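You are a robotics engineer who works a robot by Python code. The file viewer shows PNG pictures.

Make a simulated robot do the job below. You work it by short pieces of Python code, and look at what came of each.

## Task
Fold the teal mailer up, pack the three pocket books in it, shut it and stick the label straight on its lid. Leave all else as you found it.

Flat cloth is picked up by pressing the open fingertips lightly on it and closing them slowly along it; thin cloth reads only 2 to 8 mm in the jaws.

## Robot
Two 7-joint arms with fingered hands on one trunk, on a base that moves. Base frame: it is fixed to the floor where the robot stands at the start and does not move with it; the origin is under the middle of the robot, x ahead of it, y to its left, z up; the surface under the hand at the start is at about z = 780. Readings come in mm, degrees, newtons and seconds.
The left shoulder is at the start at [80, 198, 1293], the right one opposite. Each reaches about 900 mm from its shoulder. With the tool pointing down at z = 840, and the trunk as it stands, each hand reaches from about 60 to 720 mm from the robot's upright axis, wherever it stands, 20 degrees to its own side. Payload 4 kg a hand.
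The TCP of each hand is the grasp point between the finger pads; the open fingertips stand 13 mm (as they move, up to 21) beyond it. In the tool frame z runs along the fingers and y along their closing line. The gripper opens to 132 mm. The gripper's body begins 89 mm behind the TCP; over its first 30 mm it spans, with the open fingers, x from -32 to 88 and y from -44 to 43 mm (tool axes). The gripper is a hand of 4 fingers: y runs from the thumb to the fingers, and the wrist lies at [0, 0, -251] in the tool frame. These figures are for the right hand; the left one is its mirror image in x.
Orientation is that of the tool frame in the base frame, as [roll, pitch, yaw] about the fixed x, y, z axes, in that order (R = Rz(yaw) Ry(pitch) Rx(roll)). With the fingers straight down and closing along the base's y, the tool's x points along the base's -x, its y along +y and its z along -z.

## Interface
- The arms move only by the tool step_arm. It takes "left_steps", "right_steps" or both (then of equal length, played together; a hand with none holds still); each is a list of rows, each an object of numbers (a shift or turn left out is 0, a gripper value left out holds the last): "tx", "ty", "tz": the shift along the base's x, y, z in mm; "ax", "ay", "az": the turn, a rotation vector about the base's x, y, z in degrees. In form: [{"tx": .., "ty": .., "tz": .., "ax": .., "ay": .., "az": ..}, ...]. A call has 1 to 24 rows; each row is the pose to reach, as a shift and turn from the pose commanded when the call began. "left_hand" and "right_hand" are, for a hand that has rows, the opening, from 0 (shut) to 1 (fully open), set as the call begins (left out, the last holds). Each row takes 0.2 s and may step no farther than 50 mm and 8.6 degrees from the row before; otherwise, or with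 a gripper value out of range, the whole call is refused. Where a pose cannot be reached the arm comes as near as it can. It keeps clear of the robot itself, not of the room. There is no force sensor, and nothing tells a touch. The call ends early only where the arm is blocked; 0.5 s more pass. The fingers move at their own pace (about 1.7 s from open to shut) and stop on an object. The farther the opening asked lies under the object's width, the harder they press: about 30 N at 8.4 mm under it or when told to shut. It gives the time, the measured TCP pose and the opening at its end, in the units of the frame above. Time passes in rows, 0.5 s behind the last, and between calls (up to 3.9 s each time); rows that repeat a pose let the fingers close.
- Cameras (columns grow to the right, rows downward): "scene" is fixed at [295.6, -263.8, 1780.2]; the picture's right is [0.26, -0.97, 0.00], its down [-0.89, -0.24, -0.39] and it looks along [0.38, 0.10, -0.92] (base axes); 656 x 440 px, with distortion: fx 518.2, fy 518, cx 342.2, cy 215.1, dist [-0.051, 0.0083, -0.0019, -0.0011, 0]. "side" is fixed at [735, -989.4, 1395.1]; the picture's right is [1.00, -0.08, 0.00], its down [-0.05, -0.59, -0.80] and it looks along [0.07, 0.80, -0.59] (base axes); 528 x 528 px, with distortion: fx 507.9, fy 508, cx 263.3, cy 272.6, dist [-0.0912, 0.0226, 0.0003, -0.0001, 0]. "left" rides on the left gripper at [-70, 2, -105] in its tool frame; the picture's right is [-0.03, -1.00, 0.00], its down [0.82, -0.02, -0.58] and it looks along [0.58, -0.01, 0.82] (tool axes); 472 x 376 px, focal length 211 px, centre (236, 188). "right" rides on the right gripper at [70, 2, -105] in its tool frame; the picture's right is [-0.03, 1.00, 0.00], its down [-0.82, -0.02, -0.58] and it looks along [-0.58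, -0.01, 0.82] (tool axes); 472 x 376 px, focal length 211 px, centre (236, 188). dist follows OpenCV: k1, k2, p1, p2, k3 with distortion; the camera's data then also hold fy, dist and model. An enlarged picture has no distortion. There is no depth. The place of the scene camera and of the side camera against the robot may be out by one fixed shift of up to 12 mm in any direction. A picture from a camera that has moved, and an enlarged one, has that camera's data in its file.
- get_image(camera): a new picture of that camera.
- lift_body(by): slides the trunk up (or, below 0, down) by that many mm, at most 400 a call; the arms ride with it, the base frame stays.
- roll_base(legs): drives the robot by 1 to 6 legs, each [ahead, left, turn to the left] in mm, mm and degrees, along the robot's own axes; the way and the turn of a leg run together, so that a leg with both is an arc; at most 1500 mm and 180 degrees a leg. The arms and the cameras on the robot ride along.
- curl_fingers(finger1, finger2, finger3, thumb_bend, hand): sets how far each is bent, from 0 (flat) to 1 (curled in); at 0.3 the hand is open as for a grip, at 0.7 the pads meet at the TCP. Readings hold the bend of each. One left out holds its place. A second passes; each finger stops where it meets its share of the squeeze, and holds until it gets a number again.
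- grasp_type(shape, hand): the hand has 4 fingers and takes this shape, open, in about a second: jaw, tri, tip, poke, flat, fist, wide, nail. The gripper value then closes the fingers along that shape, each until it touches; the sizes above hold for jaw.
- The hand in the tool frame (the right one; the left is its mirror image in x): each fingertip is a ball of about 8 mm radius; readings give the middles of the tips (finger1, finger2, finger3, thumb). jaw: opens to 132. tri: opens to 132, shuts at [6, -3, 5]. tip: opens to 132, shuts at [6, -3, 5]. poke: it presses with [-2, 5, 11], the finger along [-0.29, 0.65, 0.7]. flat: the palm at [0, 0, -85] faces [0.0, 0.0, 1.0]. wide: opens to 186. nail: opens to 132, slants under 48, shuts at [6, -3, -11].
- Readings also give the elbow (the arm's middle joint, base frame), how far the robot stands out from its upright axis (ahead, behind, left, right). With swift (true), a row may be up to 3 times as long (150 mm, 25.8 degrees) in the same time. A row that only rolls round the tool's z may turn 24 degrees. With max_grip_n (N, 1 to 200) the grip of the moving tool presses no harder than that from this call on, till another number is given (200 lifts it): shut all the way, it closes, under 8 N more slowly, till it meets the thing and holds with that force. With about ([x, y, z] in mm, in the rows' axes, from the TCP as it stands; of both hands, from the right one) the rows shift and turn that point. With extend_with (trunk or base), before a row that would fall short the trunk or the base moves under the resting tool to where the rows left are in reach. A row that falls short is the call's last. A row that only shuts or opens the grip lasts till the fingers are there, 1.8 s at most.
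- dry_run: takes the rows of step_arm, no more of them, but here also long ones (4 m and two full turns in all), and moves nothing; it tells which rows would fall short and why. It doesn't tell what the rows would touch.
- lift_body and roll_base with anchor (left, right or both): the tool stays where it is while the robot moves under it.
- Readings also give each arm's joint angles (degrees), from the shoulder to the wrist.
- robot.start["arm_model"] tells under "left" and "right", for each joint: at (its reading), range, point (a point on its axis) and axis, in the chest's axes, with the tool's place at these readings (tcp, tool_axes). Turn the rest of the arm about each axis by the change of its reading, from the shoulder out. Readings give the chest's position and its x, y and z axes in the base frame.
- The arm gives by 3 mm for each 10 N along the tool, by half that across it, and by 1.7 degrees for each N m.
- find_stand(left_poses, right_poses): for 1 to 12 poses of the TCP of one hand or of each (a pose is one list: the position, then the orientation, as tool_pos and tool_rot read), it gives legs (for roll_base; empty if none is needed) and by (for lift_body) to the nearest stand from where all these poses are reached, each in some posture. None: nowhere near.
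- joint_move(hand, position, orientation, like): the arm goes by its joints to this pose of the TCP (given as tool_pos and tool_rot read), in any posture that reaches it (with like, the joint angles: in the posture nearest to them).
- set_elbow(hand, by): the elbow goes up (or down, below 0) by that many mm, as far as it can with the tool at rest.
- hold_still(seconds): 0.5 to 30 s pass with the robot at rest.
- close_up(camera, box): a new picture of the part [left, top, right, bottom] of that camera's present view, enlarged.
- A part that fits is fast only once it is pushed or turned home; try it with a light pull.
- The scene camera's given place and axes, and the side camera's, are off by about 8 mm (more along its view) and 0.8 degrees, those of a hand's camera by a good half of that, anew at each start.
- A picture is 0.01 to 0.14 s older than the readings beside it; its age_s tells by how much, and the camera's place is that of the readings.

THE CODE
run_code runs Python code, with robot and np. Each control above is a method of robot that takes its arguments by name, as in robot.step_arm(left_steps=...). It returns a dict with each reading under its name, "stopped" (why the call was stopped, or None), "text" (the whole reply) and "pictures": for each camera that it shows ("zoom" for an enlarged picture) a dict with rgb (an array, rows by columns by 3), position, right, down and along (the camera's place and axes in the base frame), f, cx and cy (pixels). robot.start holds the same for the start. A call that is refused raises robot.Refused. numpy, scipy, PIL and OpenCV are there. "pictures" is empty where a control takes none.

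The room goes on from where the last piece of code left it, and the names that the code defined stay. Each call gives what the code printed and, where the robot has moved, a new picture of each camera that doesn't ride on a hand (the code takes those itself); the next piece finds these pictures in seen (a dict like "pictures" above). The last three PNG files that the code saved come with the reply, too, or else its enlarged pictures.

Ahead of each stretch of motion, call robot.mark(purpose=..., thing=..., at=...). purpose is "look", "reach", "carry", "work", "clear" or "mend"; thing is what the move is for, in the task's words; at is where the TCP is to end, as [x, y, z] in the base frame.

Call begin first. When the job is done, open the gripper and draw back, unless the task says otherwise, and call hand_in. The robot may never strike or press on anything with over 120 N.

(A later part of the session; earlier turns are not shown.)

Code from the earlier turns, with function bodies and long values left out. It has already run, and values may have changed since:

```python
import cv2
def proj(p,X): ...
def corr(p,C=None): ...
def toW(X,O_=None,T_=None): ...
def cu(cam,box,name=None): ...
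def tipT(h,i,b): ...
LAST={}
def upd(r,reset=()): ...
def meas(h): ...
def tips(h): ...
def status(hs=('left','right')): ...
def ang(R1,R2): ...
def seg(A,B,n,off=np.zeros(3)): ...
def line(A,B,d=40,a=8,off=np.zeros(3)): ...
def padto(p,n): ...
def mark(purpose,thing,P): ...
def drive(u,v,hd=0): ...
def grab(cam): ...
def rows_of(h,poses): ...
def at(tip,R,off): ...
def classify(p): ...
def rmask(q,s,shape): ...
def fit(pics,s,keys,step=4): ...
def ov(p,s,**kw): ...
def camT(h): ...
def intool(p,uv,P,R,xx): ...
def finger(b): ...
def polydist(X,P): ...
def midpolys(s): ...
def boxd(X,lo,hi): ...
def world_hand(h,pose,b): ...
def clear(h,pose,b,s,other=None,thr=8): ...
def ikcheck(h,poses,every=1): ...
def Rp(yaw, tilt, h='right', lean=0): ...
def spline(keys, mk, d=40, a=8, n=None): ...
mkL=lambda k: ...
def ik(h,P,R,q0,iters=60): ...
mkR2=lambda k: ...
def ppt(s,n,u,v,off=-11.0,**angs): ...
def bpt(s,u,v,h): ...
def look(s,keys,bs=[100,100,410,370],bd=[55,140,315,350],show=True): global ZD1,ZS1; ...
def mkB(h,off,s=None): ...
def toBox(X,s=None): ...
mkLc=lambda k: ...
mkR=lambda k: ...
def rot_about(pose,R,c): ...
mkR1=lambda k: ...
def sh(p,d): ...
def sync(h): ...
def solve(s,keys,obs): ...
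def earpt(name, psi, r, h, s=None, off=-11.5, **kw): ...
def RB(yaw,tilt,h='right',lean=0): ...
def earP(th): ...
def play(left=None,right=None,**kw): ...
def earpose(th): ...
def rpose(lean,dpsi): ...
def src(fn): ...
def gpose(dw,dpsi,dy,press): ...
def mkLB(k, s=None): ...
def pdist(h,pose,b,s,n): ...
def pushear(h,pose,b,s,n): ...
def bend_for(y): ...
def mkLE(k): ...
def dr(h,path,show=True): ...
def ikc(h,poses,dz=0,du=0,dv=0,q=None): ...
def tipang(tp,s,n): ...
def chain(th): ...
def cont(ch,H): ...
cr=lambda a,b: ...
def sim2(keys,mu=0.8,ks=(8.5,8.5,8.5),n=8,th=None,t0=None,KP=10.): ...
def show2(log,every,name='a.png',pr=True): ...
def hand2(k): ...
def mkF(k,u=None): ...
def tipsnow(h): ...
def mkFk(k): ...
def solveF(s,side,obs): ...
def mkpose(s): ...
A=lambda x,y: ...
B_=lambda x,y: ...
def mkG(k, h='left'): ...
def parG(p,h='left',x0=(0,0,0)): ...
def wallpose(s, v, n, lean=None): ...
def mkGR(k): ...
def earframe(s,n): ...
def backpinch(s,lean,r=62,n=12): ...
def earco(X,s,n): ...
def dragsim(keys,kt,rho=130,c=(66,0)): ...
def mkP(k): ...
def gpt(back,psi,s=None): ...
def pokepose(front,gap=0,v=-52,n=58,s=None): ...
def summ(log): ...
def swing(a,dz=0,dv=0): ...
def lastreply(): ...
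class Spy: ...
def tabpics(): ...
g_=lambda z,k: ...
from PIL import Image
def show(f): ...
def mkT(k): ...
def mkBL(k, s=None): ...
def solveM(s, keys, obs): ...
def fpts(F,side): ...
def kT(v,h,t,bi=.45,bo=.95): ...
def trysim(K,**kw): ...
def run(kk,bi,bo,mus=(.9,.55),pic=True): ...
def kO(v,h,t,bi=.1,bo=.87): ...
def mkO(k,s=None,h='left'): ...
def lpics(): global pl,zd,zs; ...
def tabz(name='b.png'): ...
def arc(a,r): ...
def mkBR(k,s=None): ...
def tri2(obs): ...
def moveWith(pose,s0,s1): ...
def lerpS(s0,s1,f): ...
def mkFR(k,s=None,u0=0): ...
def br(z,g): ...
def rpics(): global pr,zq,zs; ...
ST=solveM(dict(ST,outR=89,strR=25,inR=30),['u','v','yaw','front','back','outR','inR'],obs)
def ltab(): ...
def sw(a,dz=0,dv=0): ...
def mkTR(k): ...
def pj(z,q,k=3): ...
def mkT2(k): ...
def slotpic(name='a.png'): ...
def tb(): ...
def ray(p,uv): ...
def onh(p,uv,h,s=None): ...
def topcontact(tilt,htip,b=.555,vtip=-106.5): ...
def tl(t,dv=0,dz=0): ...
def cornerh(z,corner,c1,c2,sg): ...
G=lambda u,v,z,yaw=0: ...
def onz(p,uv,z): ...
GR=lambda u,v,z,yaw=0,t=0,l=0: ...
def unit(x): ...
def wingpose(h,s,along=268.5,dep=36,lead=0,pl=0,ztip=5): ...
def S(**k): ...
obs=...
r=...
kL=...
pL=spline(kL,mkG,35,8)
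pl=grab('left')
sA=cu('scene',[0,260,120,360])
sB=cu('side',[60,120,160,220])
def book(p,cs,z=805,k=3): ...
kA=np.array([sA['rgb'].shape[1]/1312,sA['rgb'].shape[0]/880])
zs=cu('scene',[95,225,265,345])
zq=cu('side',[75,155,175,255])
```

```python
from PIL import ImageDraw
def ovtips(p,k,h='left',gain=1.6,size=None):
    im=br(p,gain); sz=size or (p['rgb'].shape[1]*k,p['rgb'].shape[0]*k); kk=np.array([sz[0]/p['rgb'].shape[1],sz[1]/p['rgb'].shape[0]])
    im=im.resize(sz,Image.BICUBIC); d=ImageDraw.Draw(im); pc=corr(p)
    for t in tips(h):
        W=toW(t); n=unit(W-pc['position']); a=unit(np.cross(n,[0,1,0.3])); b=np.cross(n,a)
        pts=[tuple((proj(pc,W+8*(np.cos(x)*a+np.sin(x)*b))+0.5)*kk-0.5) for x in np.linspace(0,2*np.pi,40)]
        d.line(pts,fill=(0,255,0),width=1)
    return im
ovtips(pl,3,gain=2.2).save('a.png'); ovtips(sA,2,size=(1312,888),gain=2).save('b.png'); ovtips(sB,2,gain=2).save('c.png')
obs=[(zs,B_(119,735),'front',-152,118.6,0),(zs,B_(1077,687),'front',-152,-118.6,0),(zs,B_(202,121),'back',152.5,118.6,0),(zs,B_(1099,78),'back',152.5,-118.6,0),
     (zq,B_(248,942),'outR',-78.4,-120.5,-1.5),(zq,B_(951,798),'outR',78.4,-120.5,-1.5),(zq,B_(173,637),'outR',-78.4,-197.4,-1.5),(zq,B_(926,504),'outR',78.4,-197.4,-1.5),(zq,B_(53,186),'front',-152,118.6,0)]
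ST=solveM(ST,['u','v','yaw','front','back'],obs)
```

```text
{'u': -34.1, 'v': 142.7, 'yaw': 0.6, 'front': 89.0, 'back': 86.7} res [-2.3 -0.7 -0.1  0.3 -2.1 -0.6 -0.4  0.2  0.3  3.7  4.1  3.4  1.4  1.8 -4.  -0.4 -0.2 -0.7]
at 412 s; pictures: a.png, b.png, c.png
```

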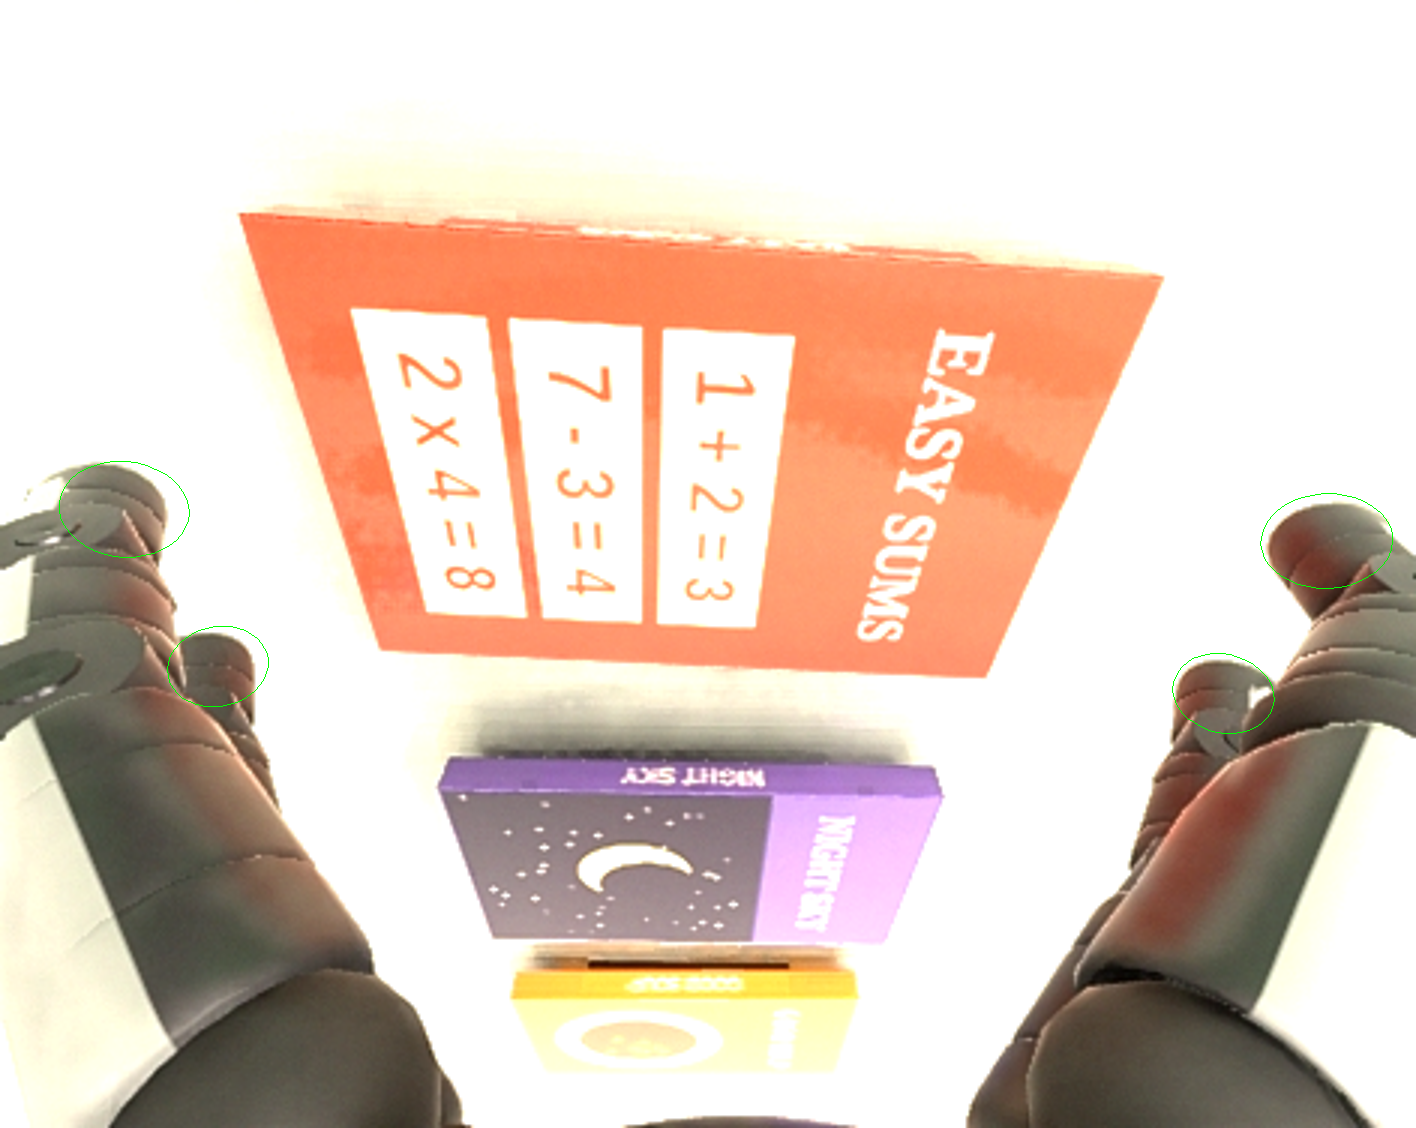

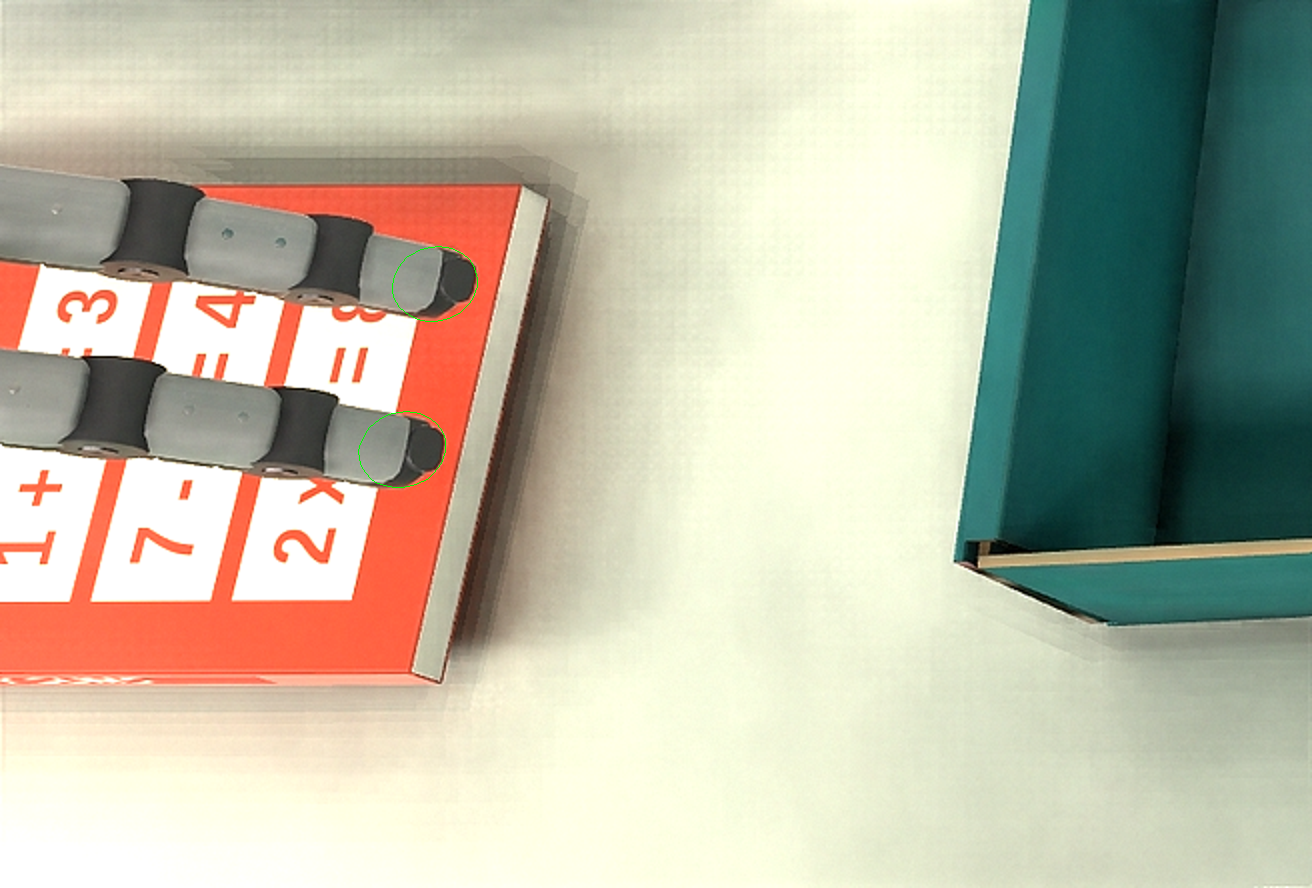

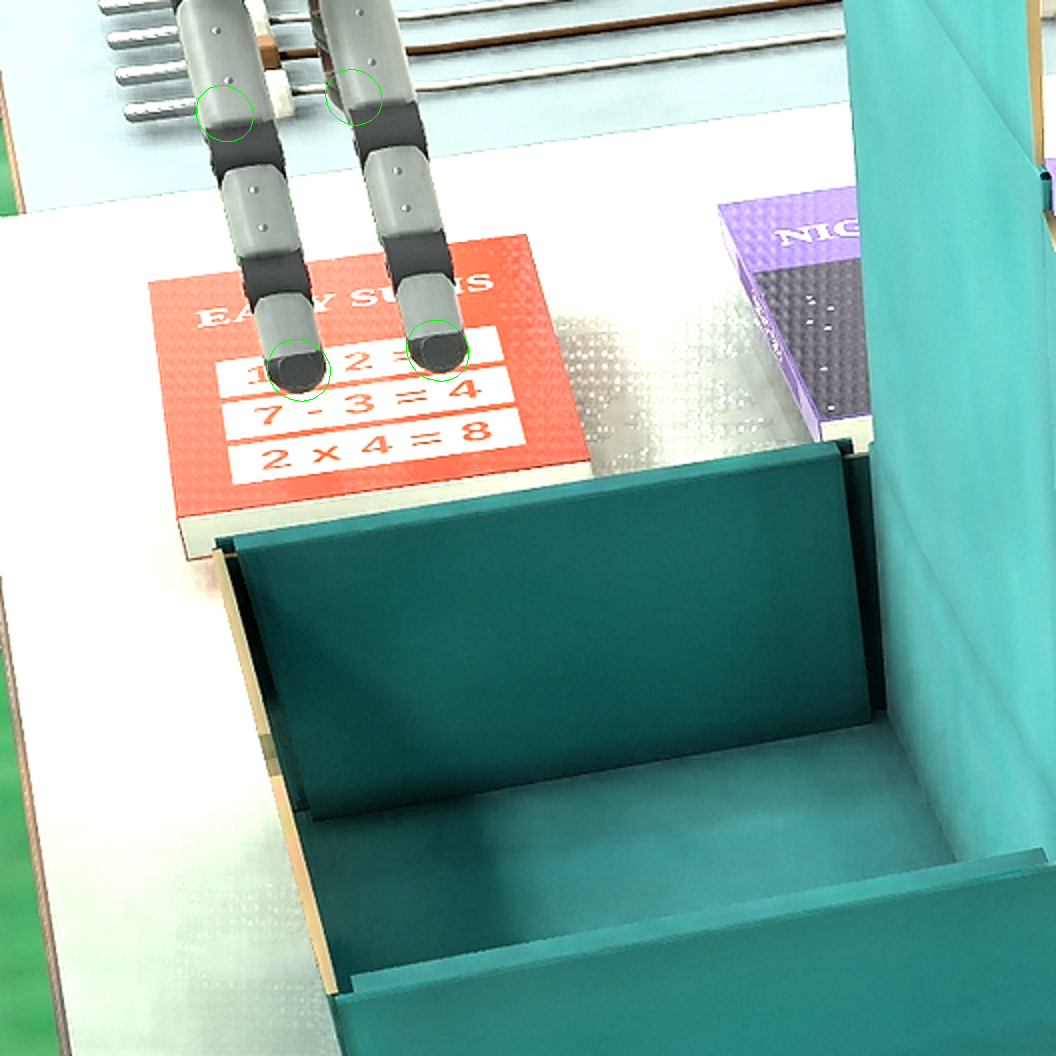

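```python
g=G(-67,487.7,793.3,-1.7)
mark('reach','red pocket book',g[0])
play(left=[G(-67.3,488,815,-1.2),G(-67,487.7,800,-1.7),g])
status(('left',))
pl=grab('left'); br(pl,1.3).resize((1416,1128)).save('a.png')
ok=abs(meas('left')[0][2]-793.3)<2.0
if ok:
    play(left=[g],left_hand=0.0,max_grip_n=16)
    status(('left',)); print(LAST['left_fingertips'])
    pl=grab('left'); br(pl,1.3).resize((1416,1128)).save('b.png')
```

```text
left P [-64.9 488.2 794.1] err [2.1 0.5 0.8] roterr [0.3 0.2 0.3] gap 184.0 bend [0.03, 0.04, 0.02, 0.0] 
  q [29.7, 35.0, 22.1, 37.3, 141.2, 115.7, 20.4] 
  tips [[-85.4, 387.6, 805.8], [-49.6, 387.5, 806.1], [-44.0, 589.8, 807.1], [-81.2, 589.2, 807.9]]
t 413.5 chest [-634.9    9.7 1258.3]
left P [-64.6 487.1 796.2] err [ 2.4 -0.6  2.9] roterr [0.3 0.1 0.3] gap 172.9 bend [0.11, 0.11, 0.11, 0.0] 
  q [29.7, 35.0, 22.2, 37.3, 141.2, 115.8, 20.3] 
  tips [[-85.5, 393.5, 802.7], [-49.1, 392.1, 803.6], [-44.2, 580.0, 803.7], [-79.7, 580.2, 804.5]]
t 414.6 chest [-634.7    9.9 1258.1]
[[-18.6, 94.0, -7.0], [17.8, 94.5, -7.9], [18.0, -93.4, -7.0], [-17.4, -92.8, -7.8]]
at 415 s; pictures: scene, side, a.png, b.png
```

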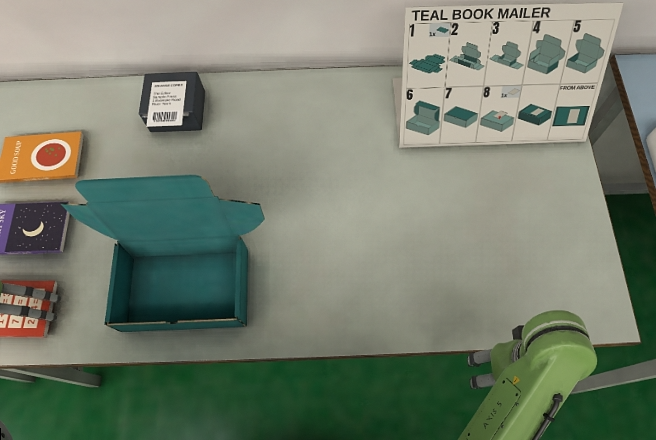

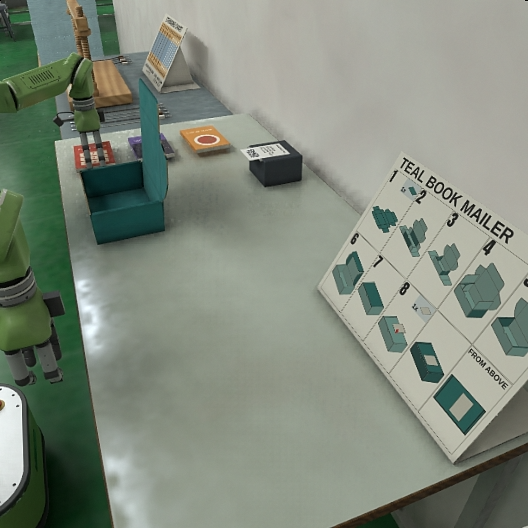

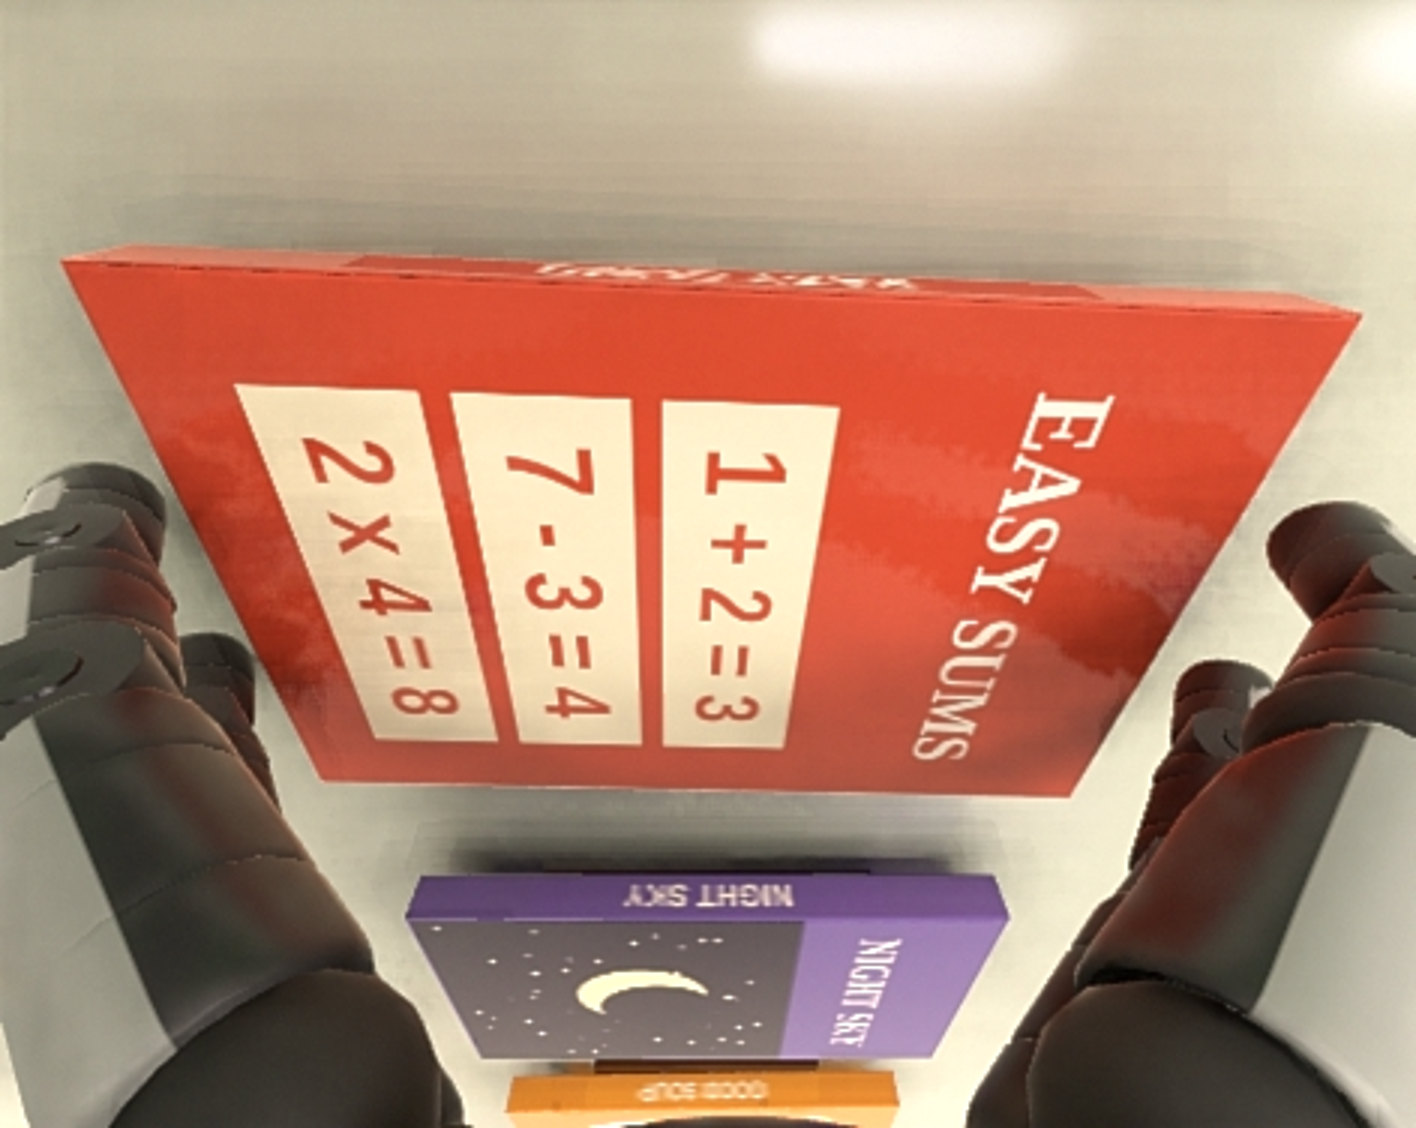

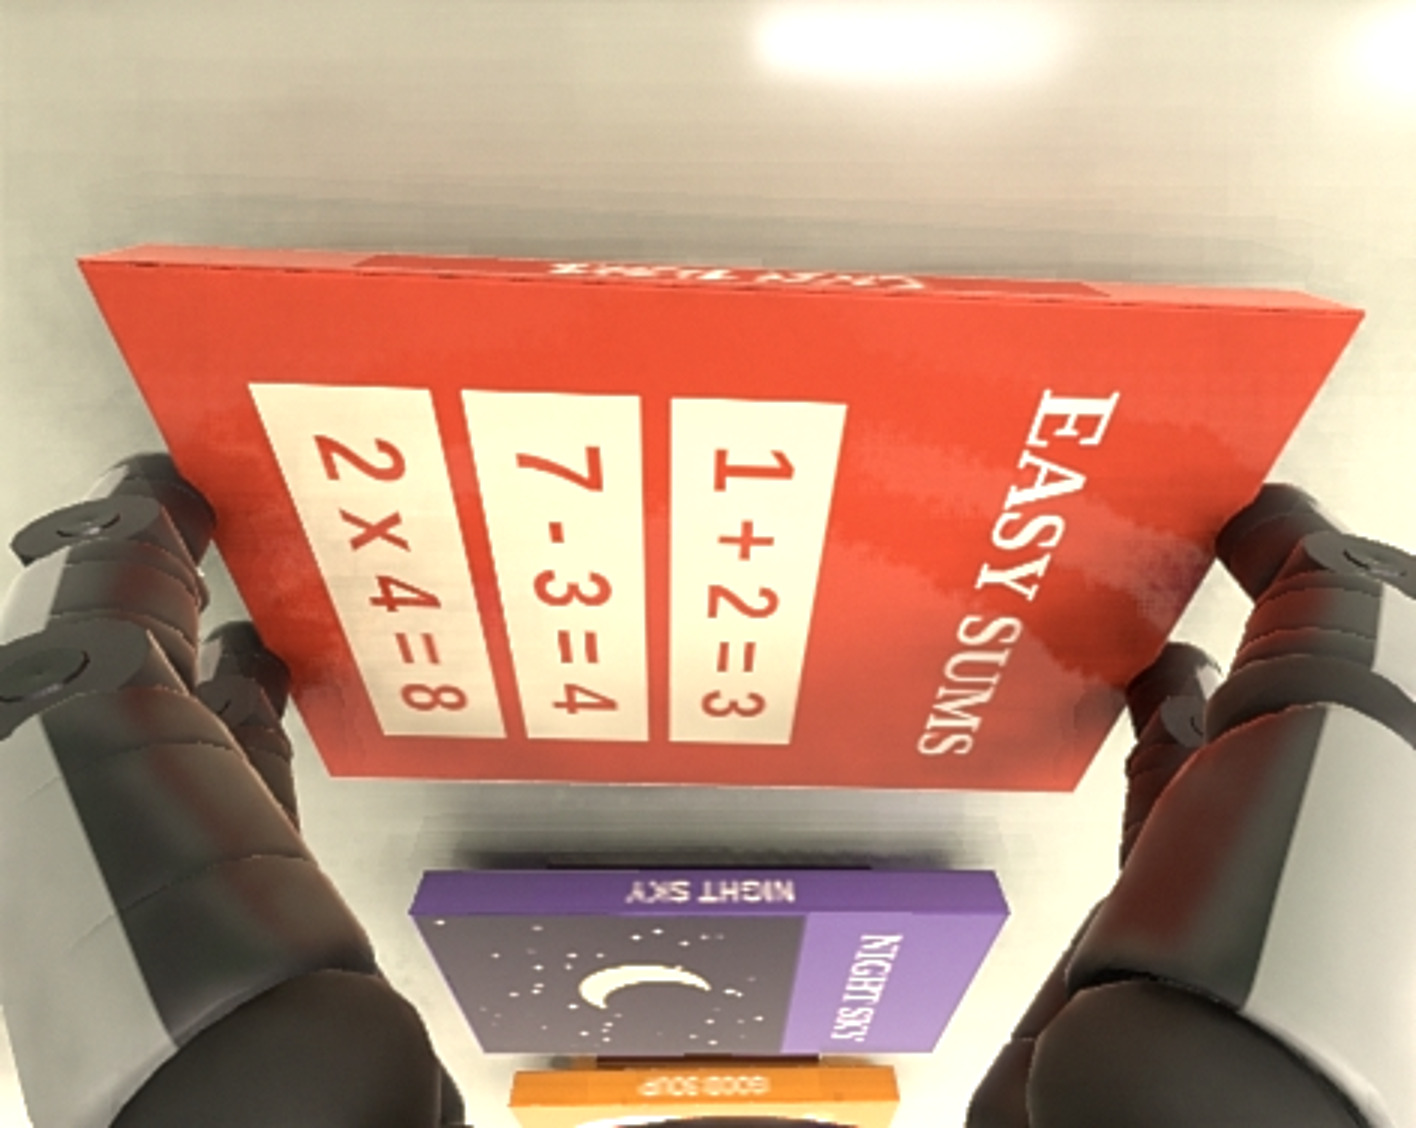

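```python
g2=G(-66,487.2,787,-1.7)
mark('reach','red pocket book',g2[0])
play(left=[g2])
status(('left',)); print(LAST['left_fingertips'])
```

```text
left P [-64.2 487.4 795.9] err [1.8 0.2 8.9] roterr [ 0.5 -0.3  0.3] gap 172.8 bend [0.11, 0.11, 0.12, 0.0] 
  q [29.7, 35.6, 21.4, 37.1, 141.8, 114.8, 20.9] 
  tips [[-84.3, 393.9, 804.1], [-48.8, 392.4, 803.1], [-43.3, 580.2, 804.4], [-81.8, 580.0, 804.3]]
t 415.2 chest [-637.     8.1 1257.2]
[[-17.8, 93.9, -9.1], [17.8, 94.5, -7.9], [18.6, -93.4, -7.6], [-19.9, -92.2, -7.7]]
at 415 s; pictures: scene, side
```

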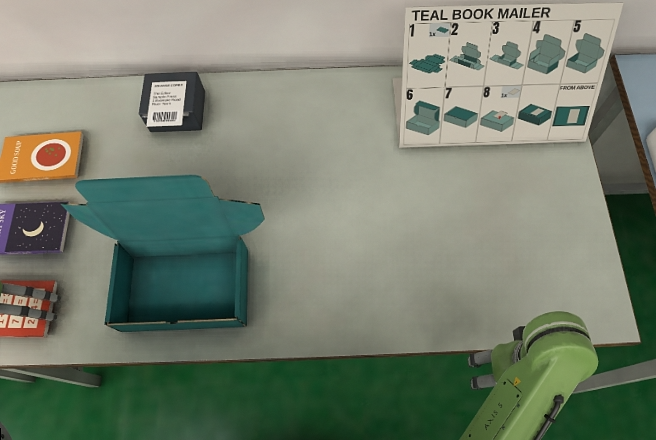

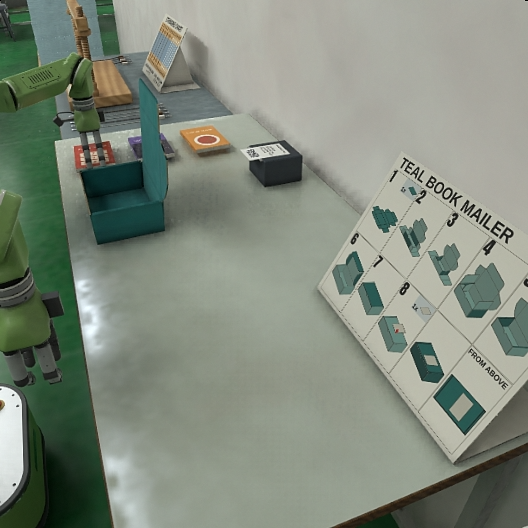

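```python
mark('carry','red pocket book',G(-66,487,810)[0])
play(left=[G(-66,487.2,796,-1.7),G(-66,487.2,803,-1.7),G(-66,487.2,810,-1.7)])
status(('left',)); print(LAST['left_fingertips'])
pl=grab('left'); br(pl,1.3).resize((1416,1128)).save('a.png')
sB=cu('side',[70,130,130,190]); br(sB,1.3).resize((1056,1056)).save('b.png')
sA=cu('scene',[0,270,90,345]); br(sA,1.3).resize((1312,888)).save('c.png')
```

```text
left P [-65.2 486.5 809. ] err [ 0.8 -0.7 -1. ] roterr [ 0.5 -0.   0.3] gap 172.8 bend [0.11, 0.11, 0.12, 0.0] 
  q [29.6, 34.0, 24.8, 38.1, 139.2, 119.3, 18.5] 
  tips [[-85.6, 392.9, 815.0], [-49.7, 391.6, 816.1], [-44.3, 579.4, 817.4], [-82.8, 579.1, 817.5]]
t 416.2 chest [-633.9   11.1 1257.3]
[[-18.1, 94.1, -6.8], [17.8, 94.5, -7.9], [18.6, -93.4, -7.6], [-19.9, -92.2, -7.7]]
at 416 s; pictures: scene, side, a.png, b.png, c.png
```

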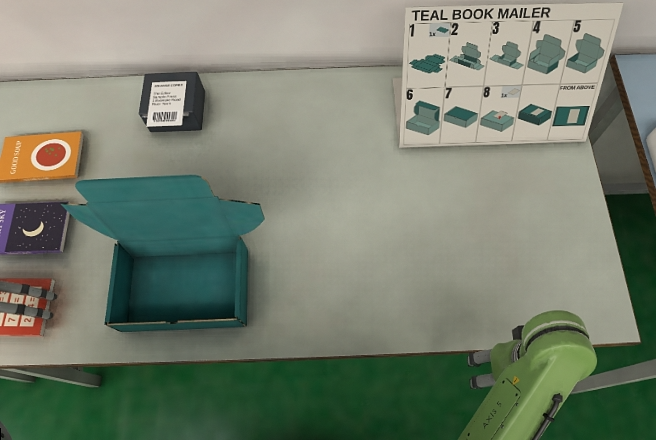

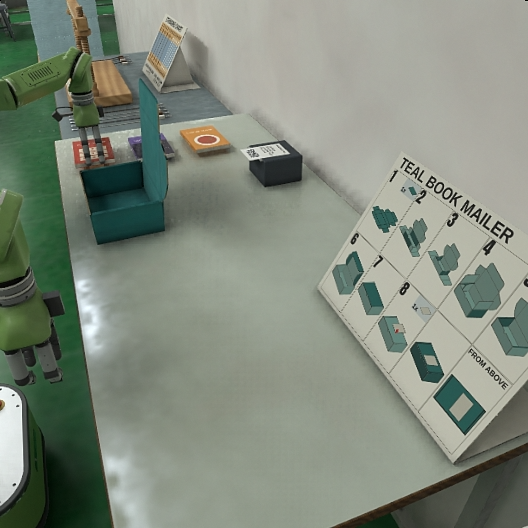

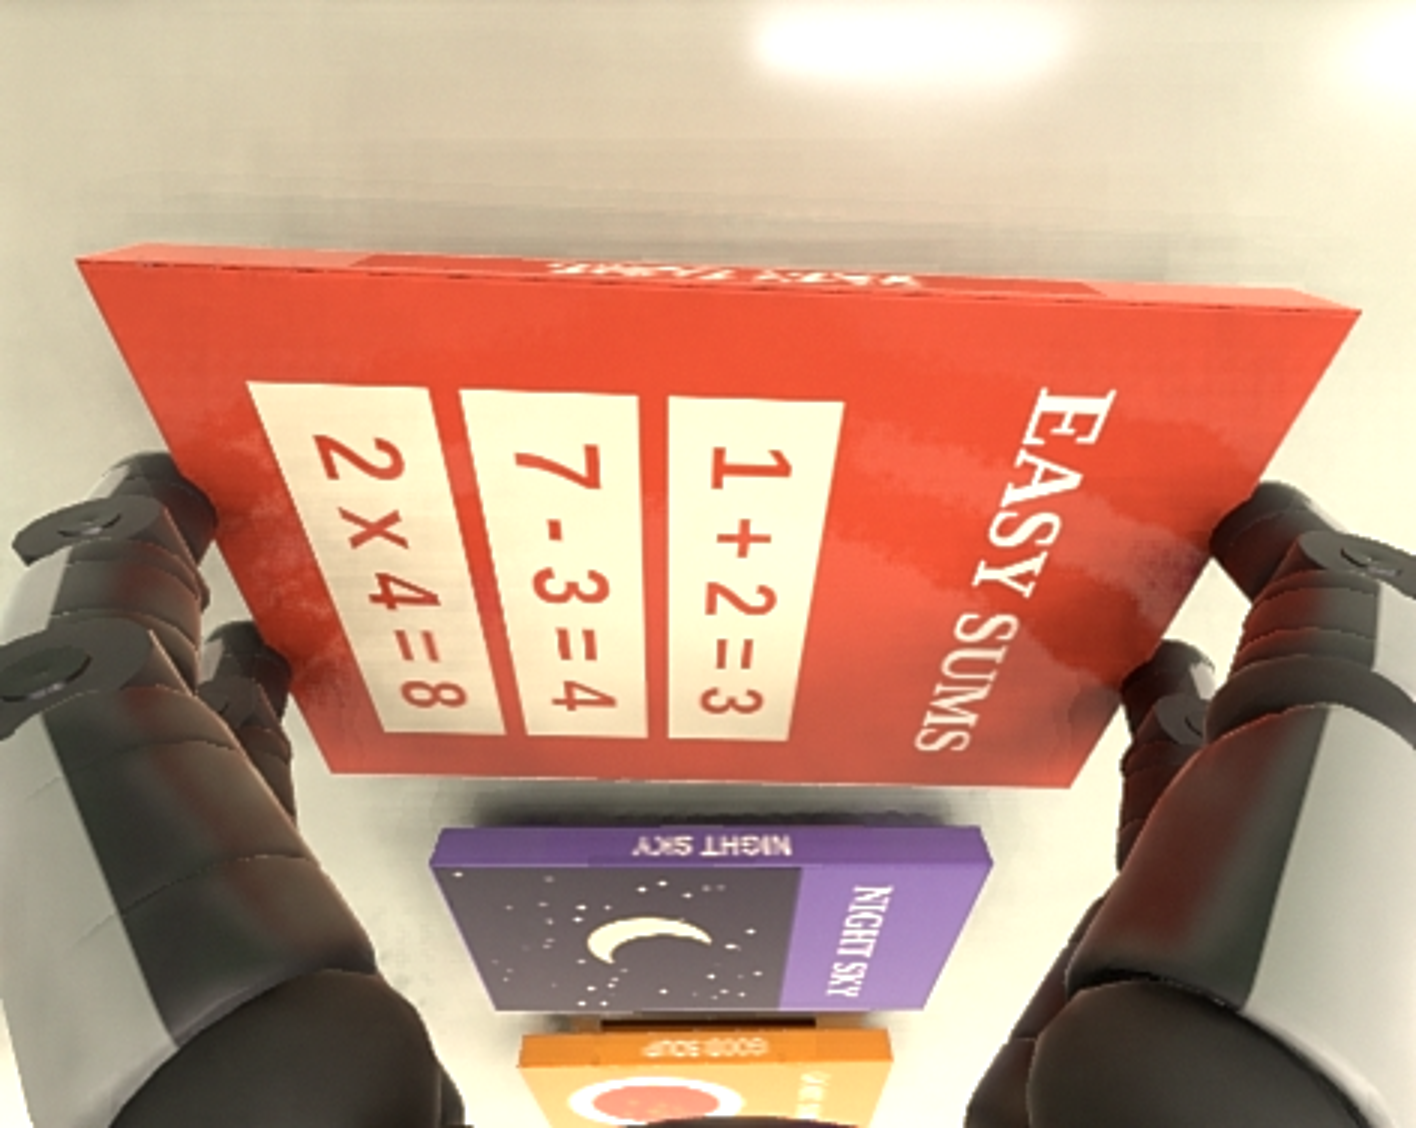

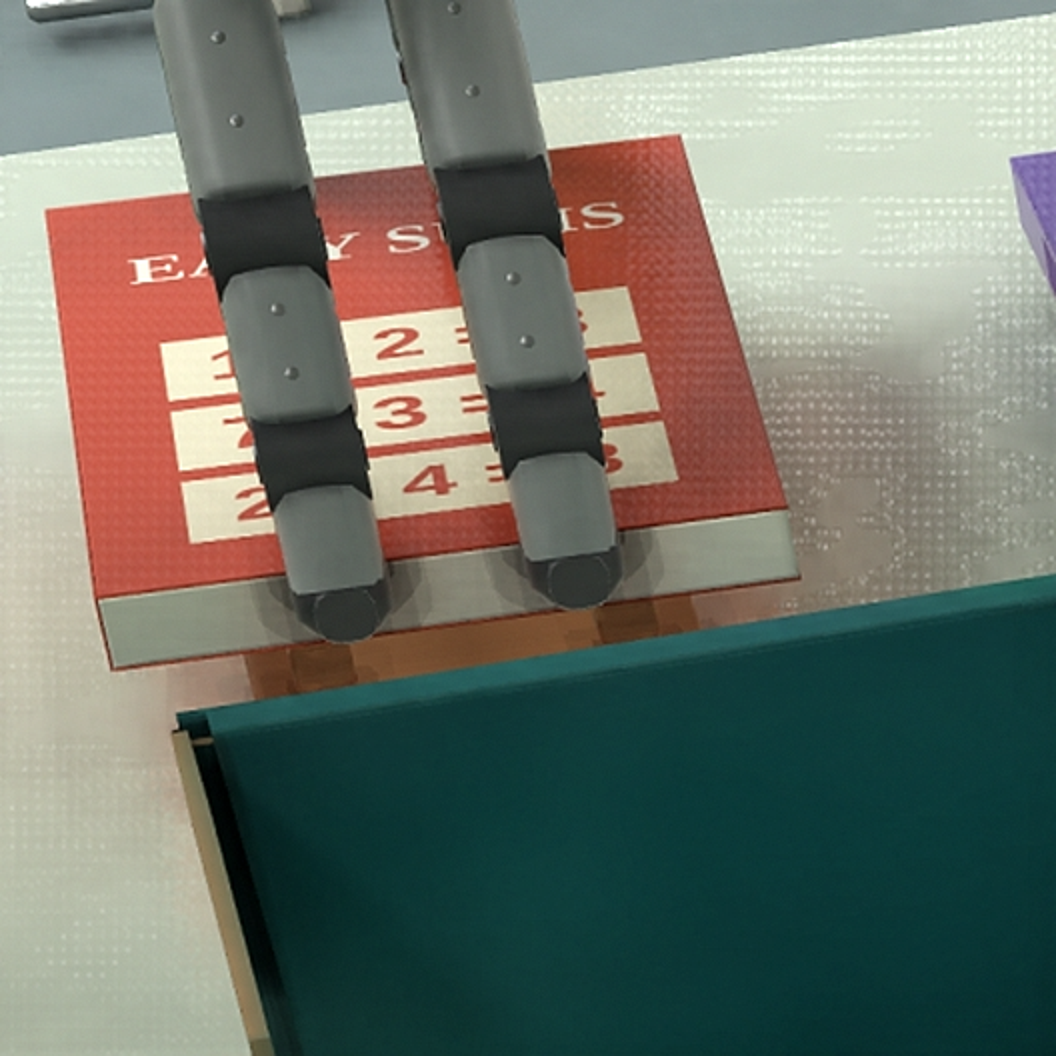

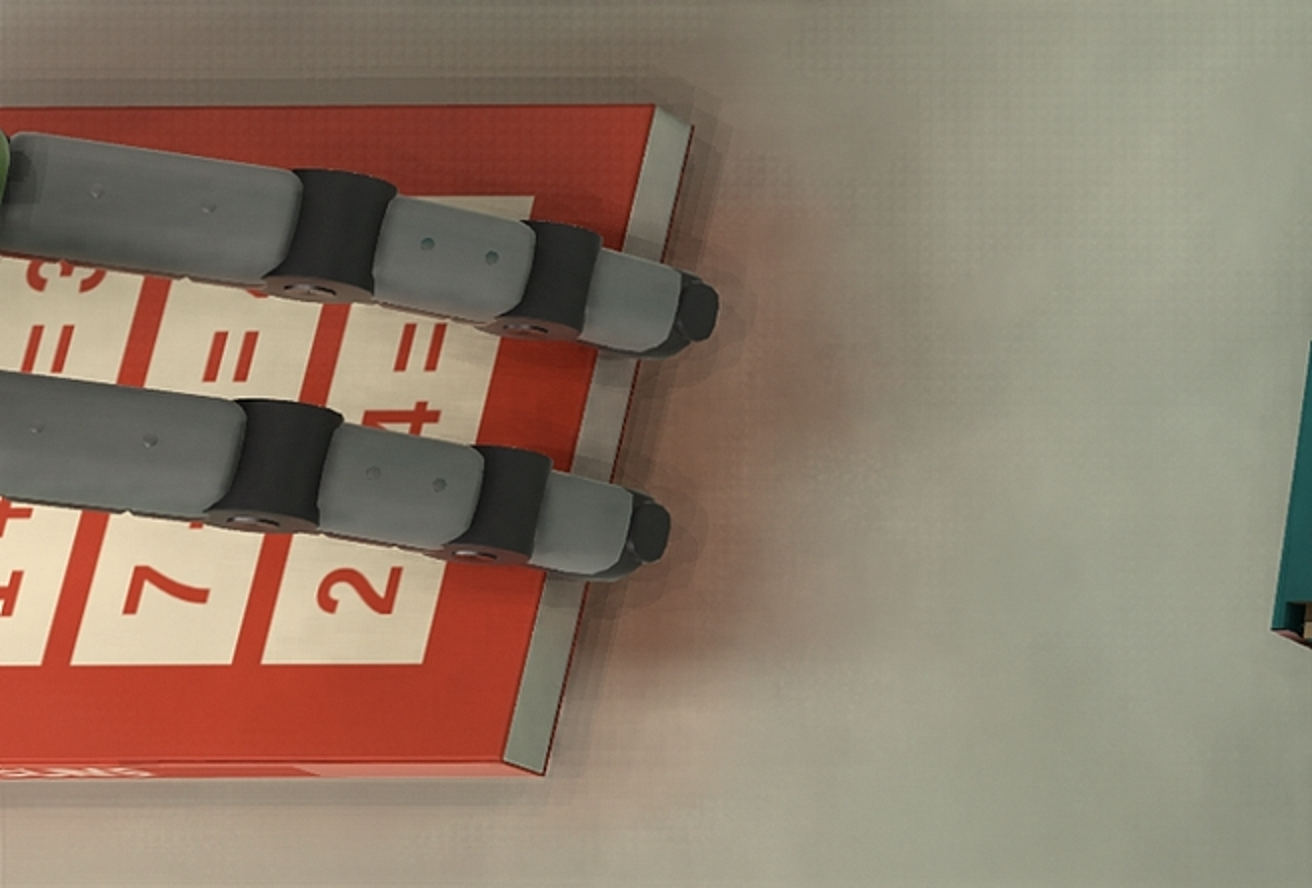

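```python
def shift(p,q,box=(110,120,360,250)):
    a=cv2.cvtColor(p['rgb'],cv2.COLOR_RGB2GRAY).astype('float32')[box[1]:box[3],box[0]:box[2]]
    b=cv2.cvtColor(q['rgb'],cv2.COLOR_RGB2GRAY).astype('float32')[box[1]:box[3],box[0]:box[2]]
    W=np.eye(2,3,dtype='float32'); cc,W=cv2.findTransformECC(a,b,W,cv2.MOTION_AFFINE,(3,100,1e-6),None,3)
    c=np.array([a.shape[1]/2,a.shape[0]/2,1]); return (W@c-c[:2]).round(2), round(float(np.sqrt(abs(np.linalg.det(W[:,:2])))),4)
p0=pl
upd(robot.hold_still(seconds=1.0)); p1=grab('left'); d,sc=shift(p0,p1); print(d,sc)
if np.abs(d).max()<0.35 and abs(sc-1)<0.002:
    cb=bpt(ST,12.5,0,0); yw=ST['yaw']
    k=[(-66,487,810,-1.7,0,0),(-64,478,850,-1.5,0,0),(-55,420,880,-1,0,0),(-38,300,884,0,0,0),(-25,185,884,yw,0,0),(cb[0],cb[1]+3,878,yw,0,0),(cb[0],cb[1]-0.5,868,yw,0,0)]
    path=spline(k,mkG,36,8); print([p[0].round(0).tolist() for p in path])
    mark('carry','red pocket book',[cb[0],cb[1],786])
    play(left=path)
    status(('left',)); print(LAST['left_fingertips']); tb()
    p2=grab('left'); print(shift(p0,p2)); br(p2,1.5).resize((1416,1128)).save('a.png')
    zs=cu('scene',[60,215,265,355]); ovtips(zs,2).save('b.png')
```

```text
[-0.11 -0.03] 1.0001
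[[-65.0, 481.0, 842.0], [-61.0, 460.0, 866.0], [-56.0, 430.0, 879.0], [-52.0, 397.0, 881.0], [-47.0, 364.0, 883.0], [-42.0, 332.0, 884.0], [-38.0, 299.0, 884.0], [-34.0, 266.0, 884.0], [-30.0, 233.0, 884.0], [-27.0, 200.0, 884.0], [-23.0, 167.0, 883.0], [-22.0, 142.0, 868.0]]
left P [-19.6 141.1 868. ] err [ 2.  -1.2  0. ] roterr [0.5 0.3 0.3] gap 109.2 bend [0.41, 0.41, 0.34, 0.36] 
  q [-7.3, 26.3, 34.3, 47.9, 126.2, 139.2, 44.6] 
  tips [[-37.2, 84.7, 862.5], [-0.2, 84.0, 861.5], [-3.2, 209.2, 862.7], [-39.3, 204.7, 863.3]]
t 420.2 chest [-633.8    8.2 1260.4]
[[-18.4, 56.2, 5.1], [18.6, 57.5, 5.9], [17.5, -67.7, 5.8], [-18.7, -63.8, 5.4]]
R [[-213.4, -538.2, 77.5], [-177.6, -539.1, 78.8], [-178.4, -579.7, 82.8], [-214.4, -577.6, 83.5]] [[18.0, 41.0, 6.0], [-18.0, 40.0, 4.0], [-18.0, -0.0, -0.0], [18.0, 1.0, -0.0]]
L [[-3.7, -57.9, 79.5], [33.3, -59.1, 78.5], [31.6, 66.1, 79.7], [-4.5, 62.1, 80.3]]
(array([ -1.04, -36.28]), 0.6352)
at 422 s; pictures: scene, side, a.png, b.png
```

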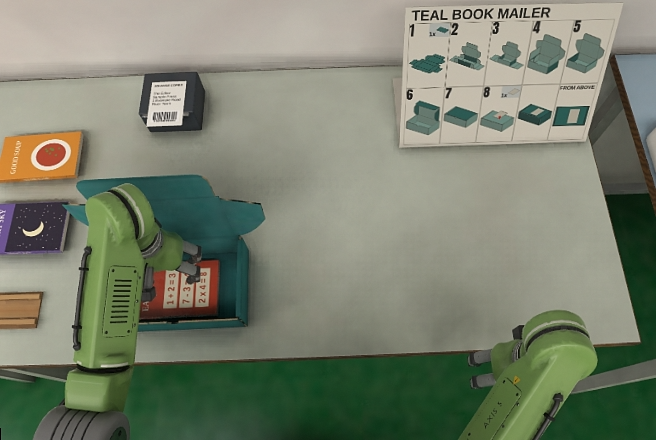

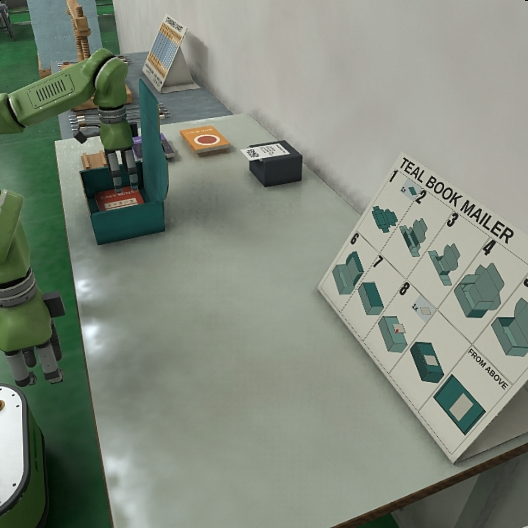

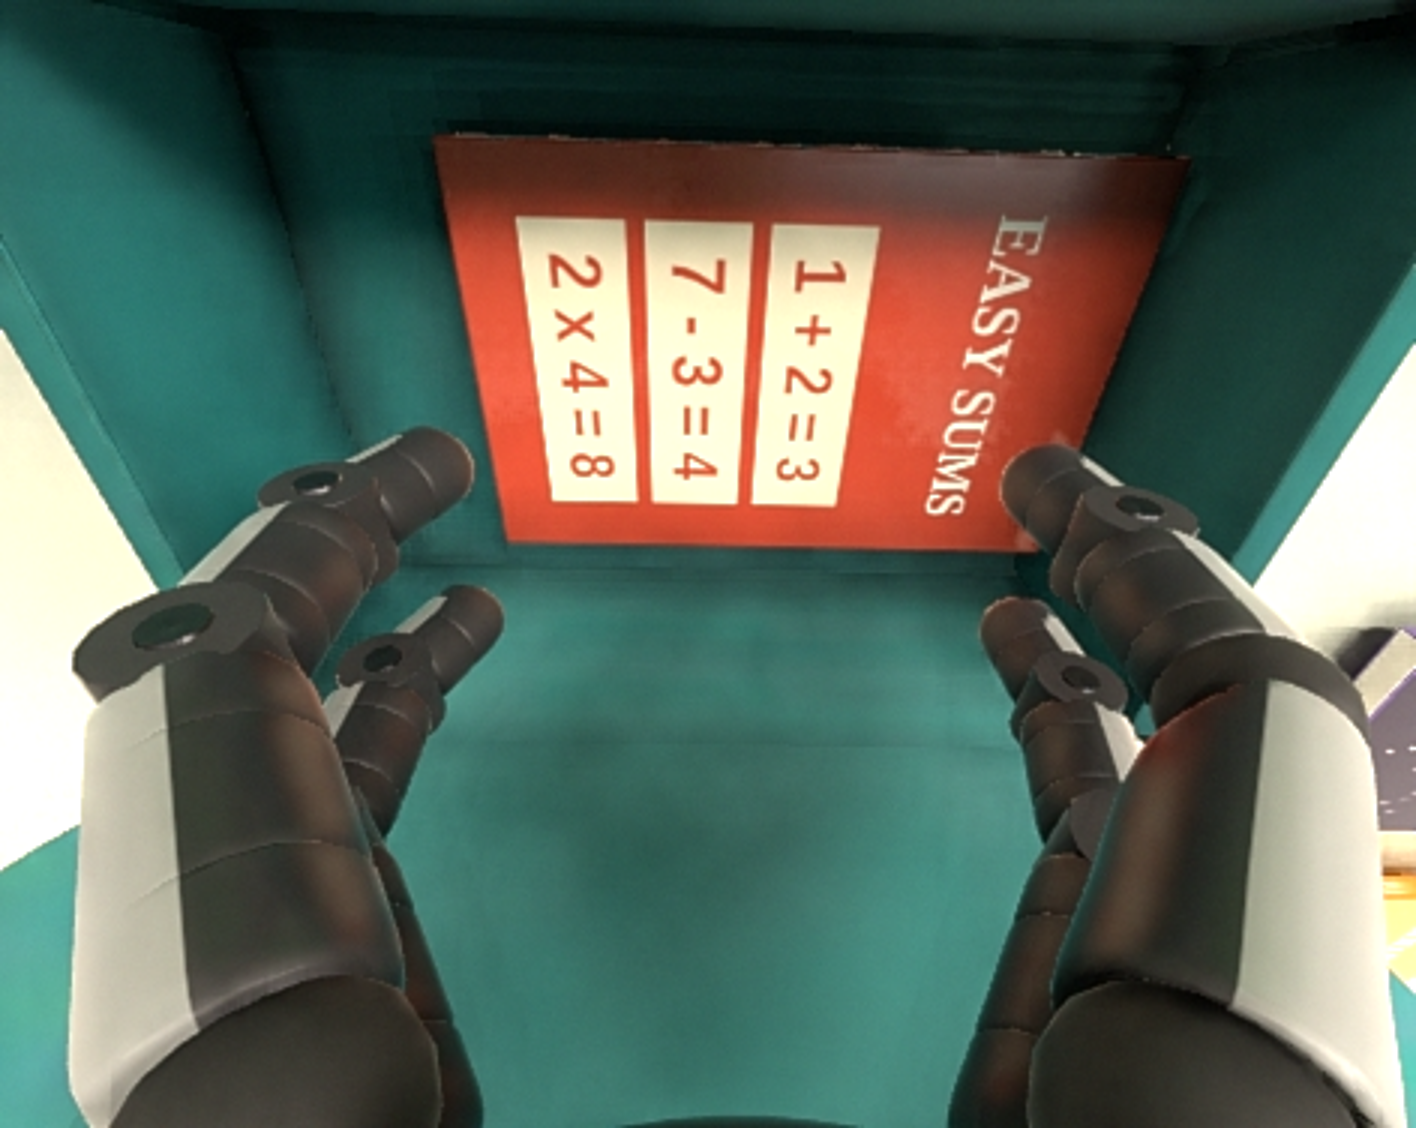

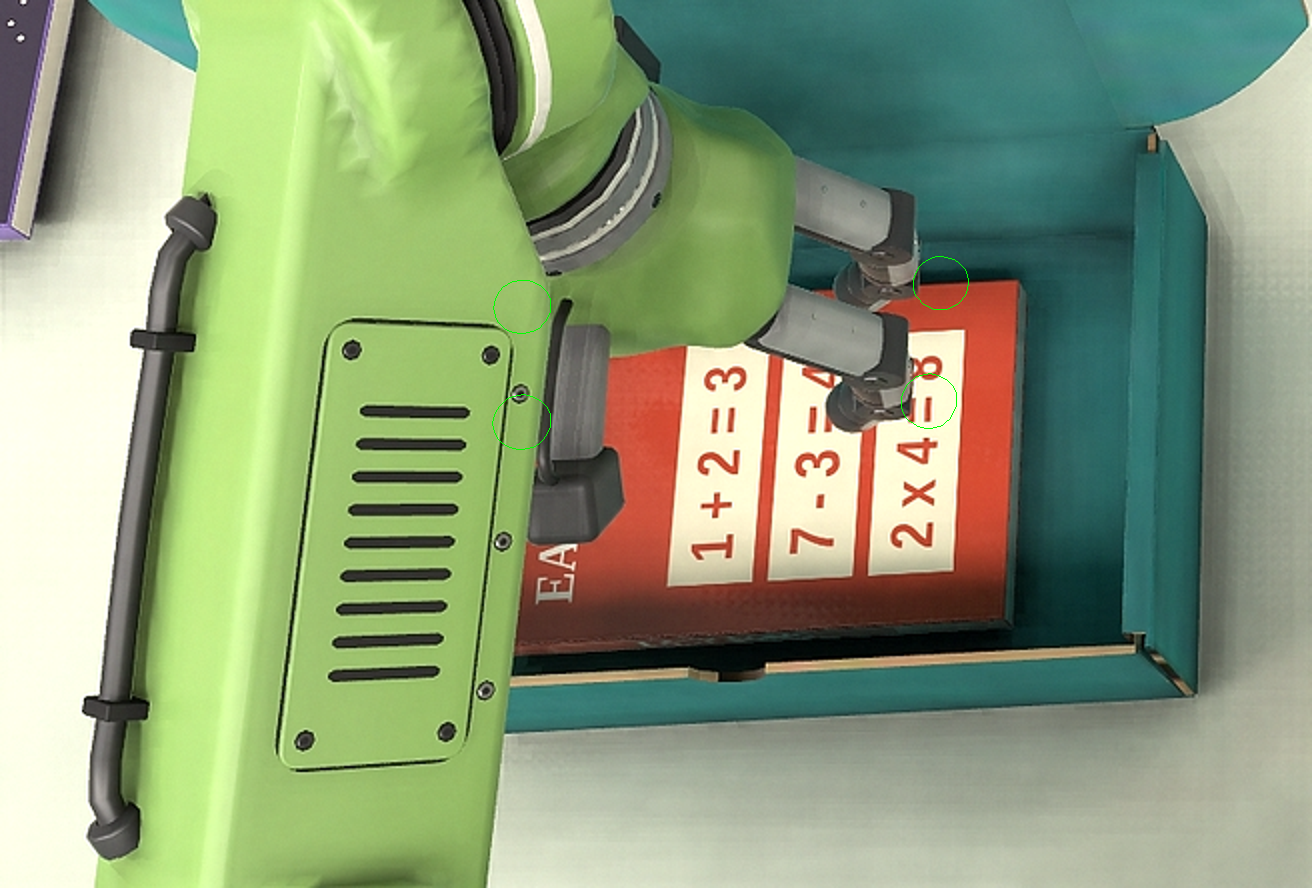

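```python
zq=cu('side',[75,155,175,255]); br(zq,2.0).resize((1056,1056)).save('b.png')
def bookbox(p,cs,z):
    X=np.array([toBox(onz(p,np.array(c)/3,z)) for c in cs]); print(X.round(1).tolist())
bookbox(p2,[(433,138),(1191,158),(508,542),(1030,552)],795.5)
print('floor corners',[toBox(onz(p2,np.array(c)/3,784.5)).round(1).tolist() for c in [(235,45),(345,425),(1192,75),(1165,150),(1015,562)]])
print('scene',[toBox(onz(zs,np.array(c)/2,795.5)).round(1).tolist() for c in [(1018,281),(1005,621)]])
z=cu('left',[330,0,440,88]); br(z,3).resize((1416,1128)).save('a.png')
```

```text
[[-54.2, -71.5, 12.5], [-56.1, 103.9, 12.5], [55.9, -70.5, 12.5], [54.2, 102.1, 12.5]]
floor corners [[-70.0, -116.6, 1.5], [21.4, -118.5, 1.5], [-72.0, 103.6, 1.5], [-57.4, 103.8, 1.5], [65.8, 105.1, 1.5]]
scene [[55.7, -66.3, 12.5], [-55.1, -67.7, 12.5]]
at 425 s; pictures: b.png, a.png
```

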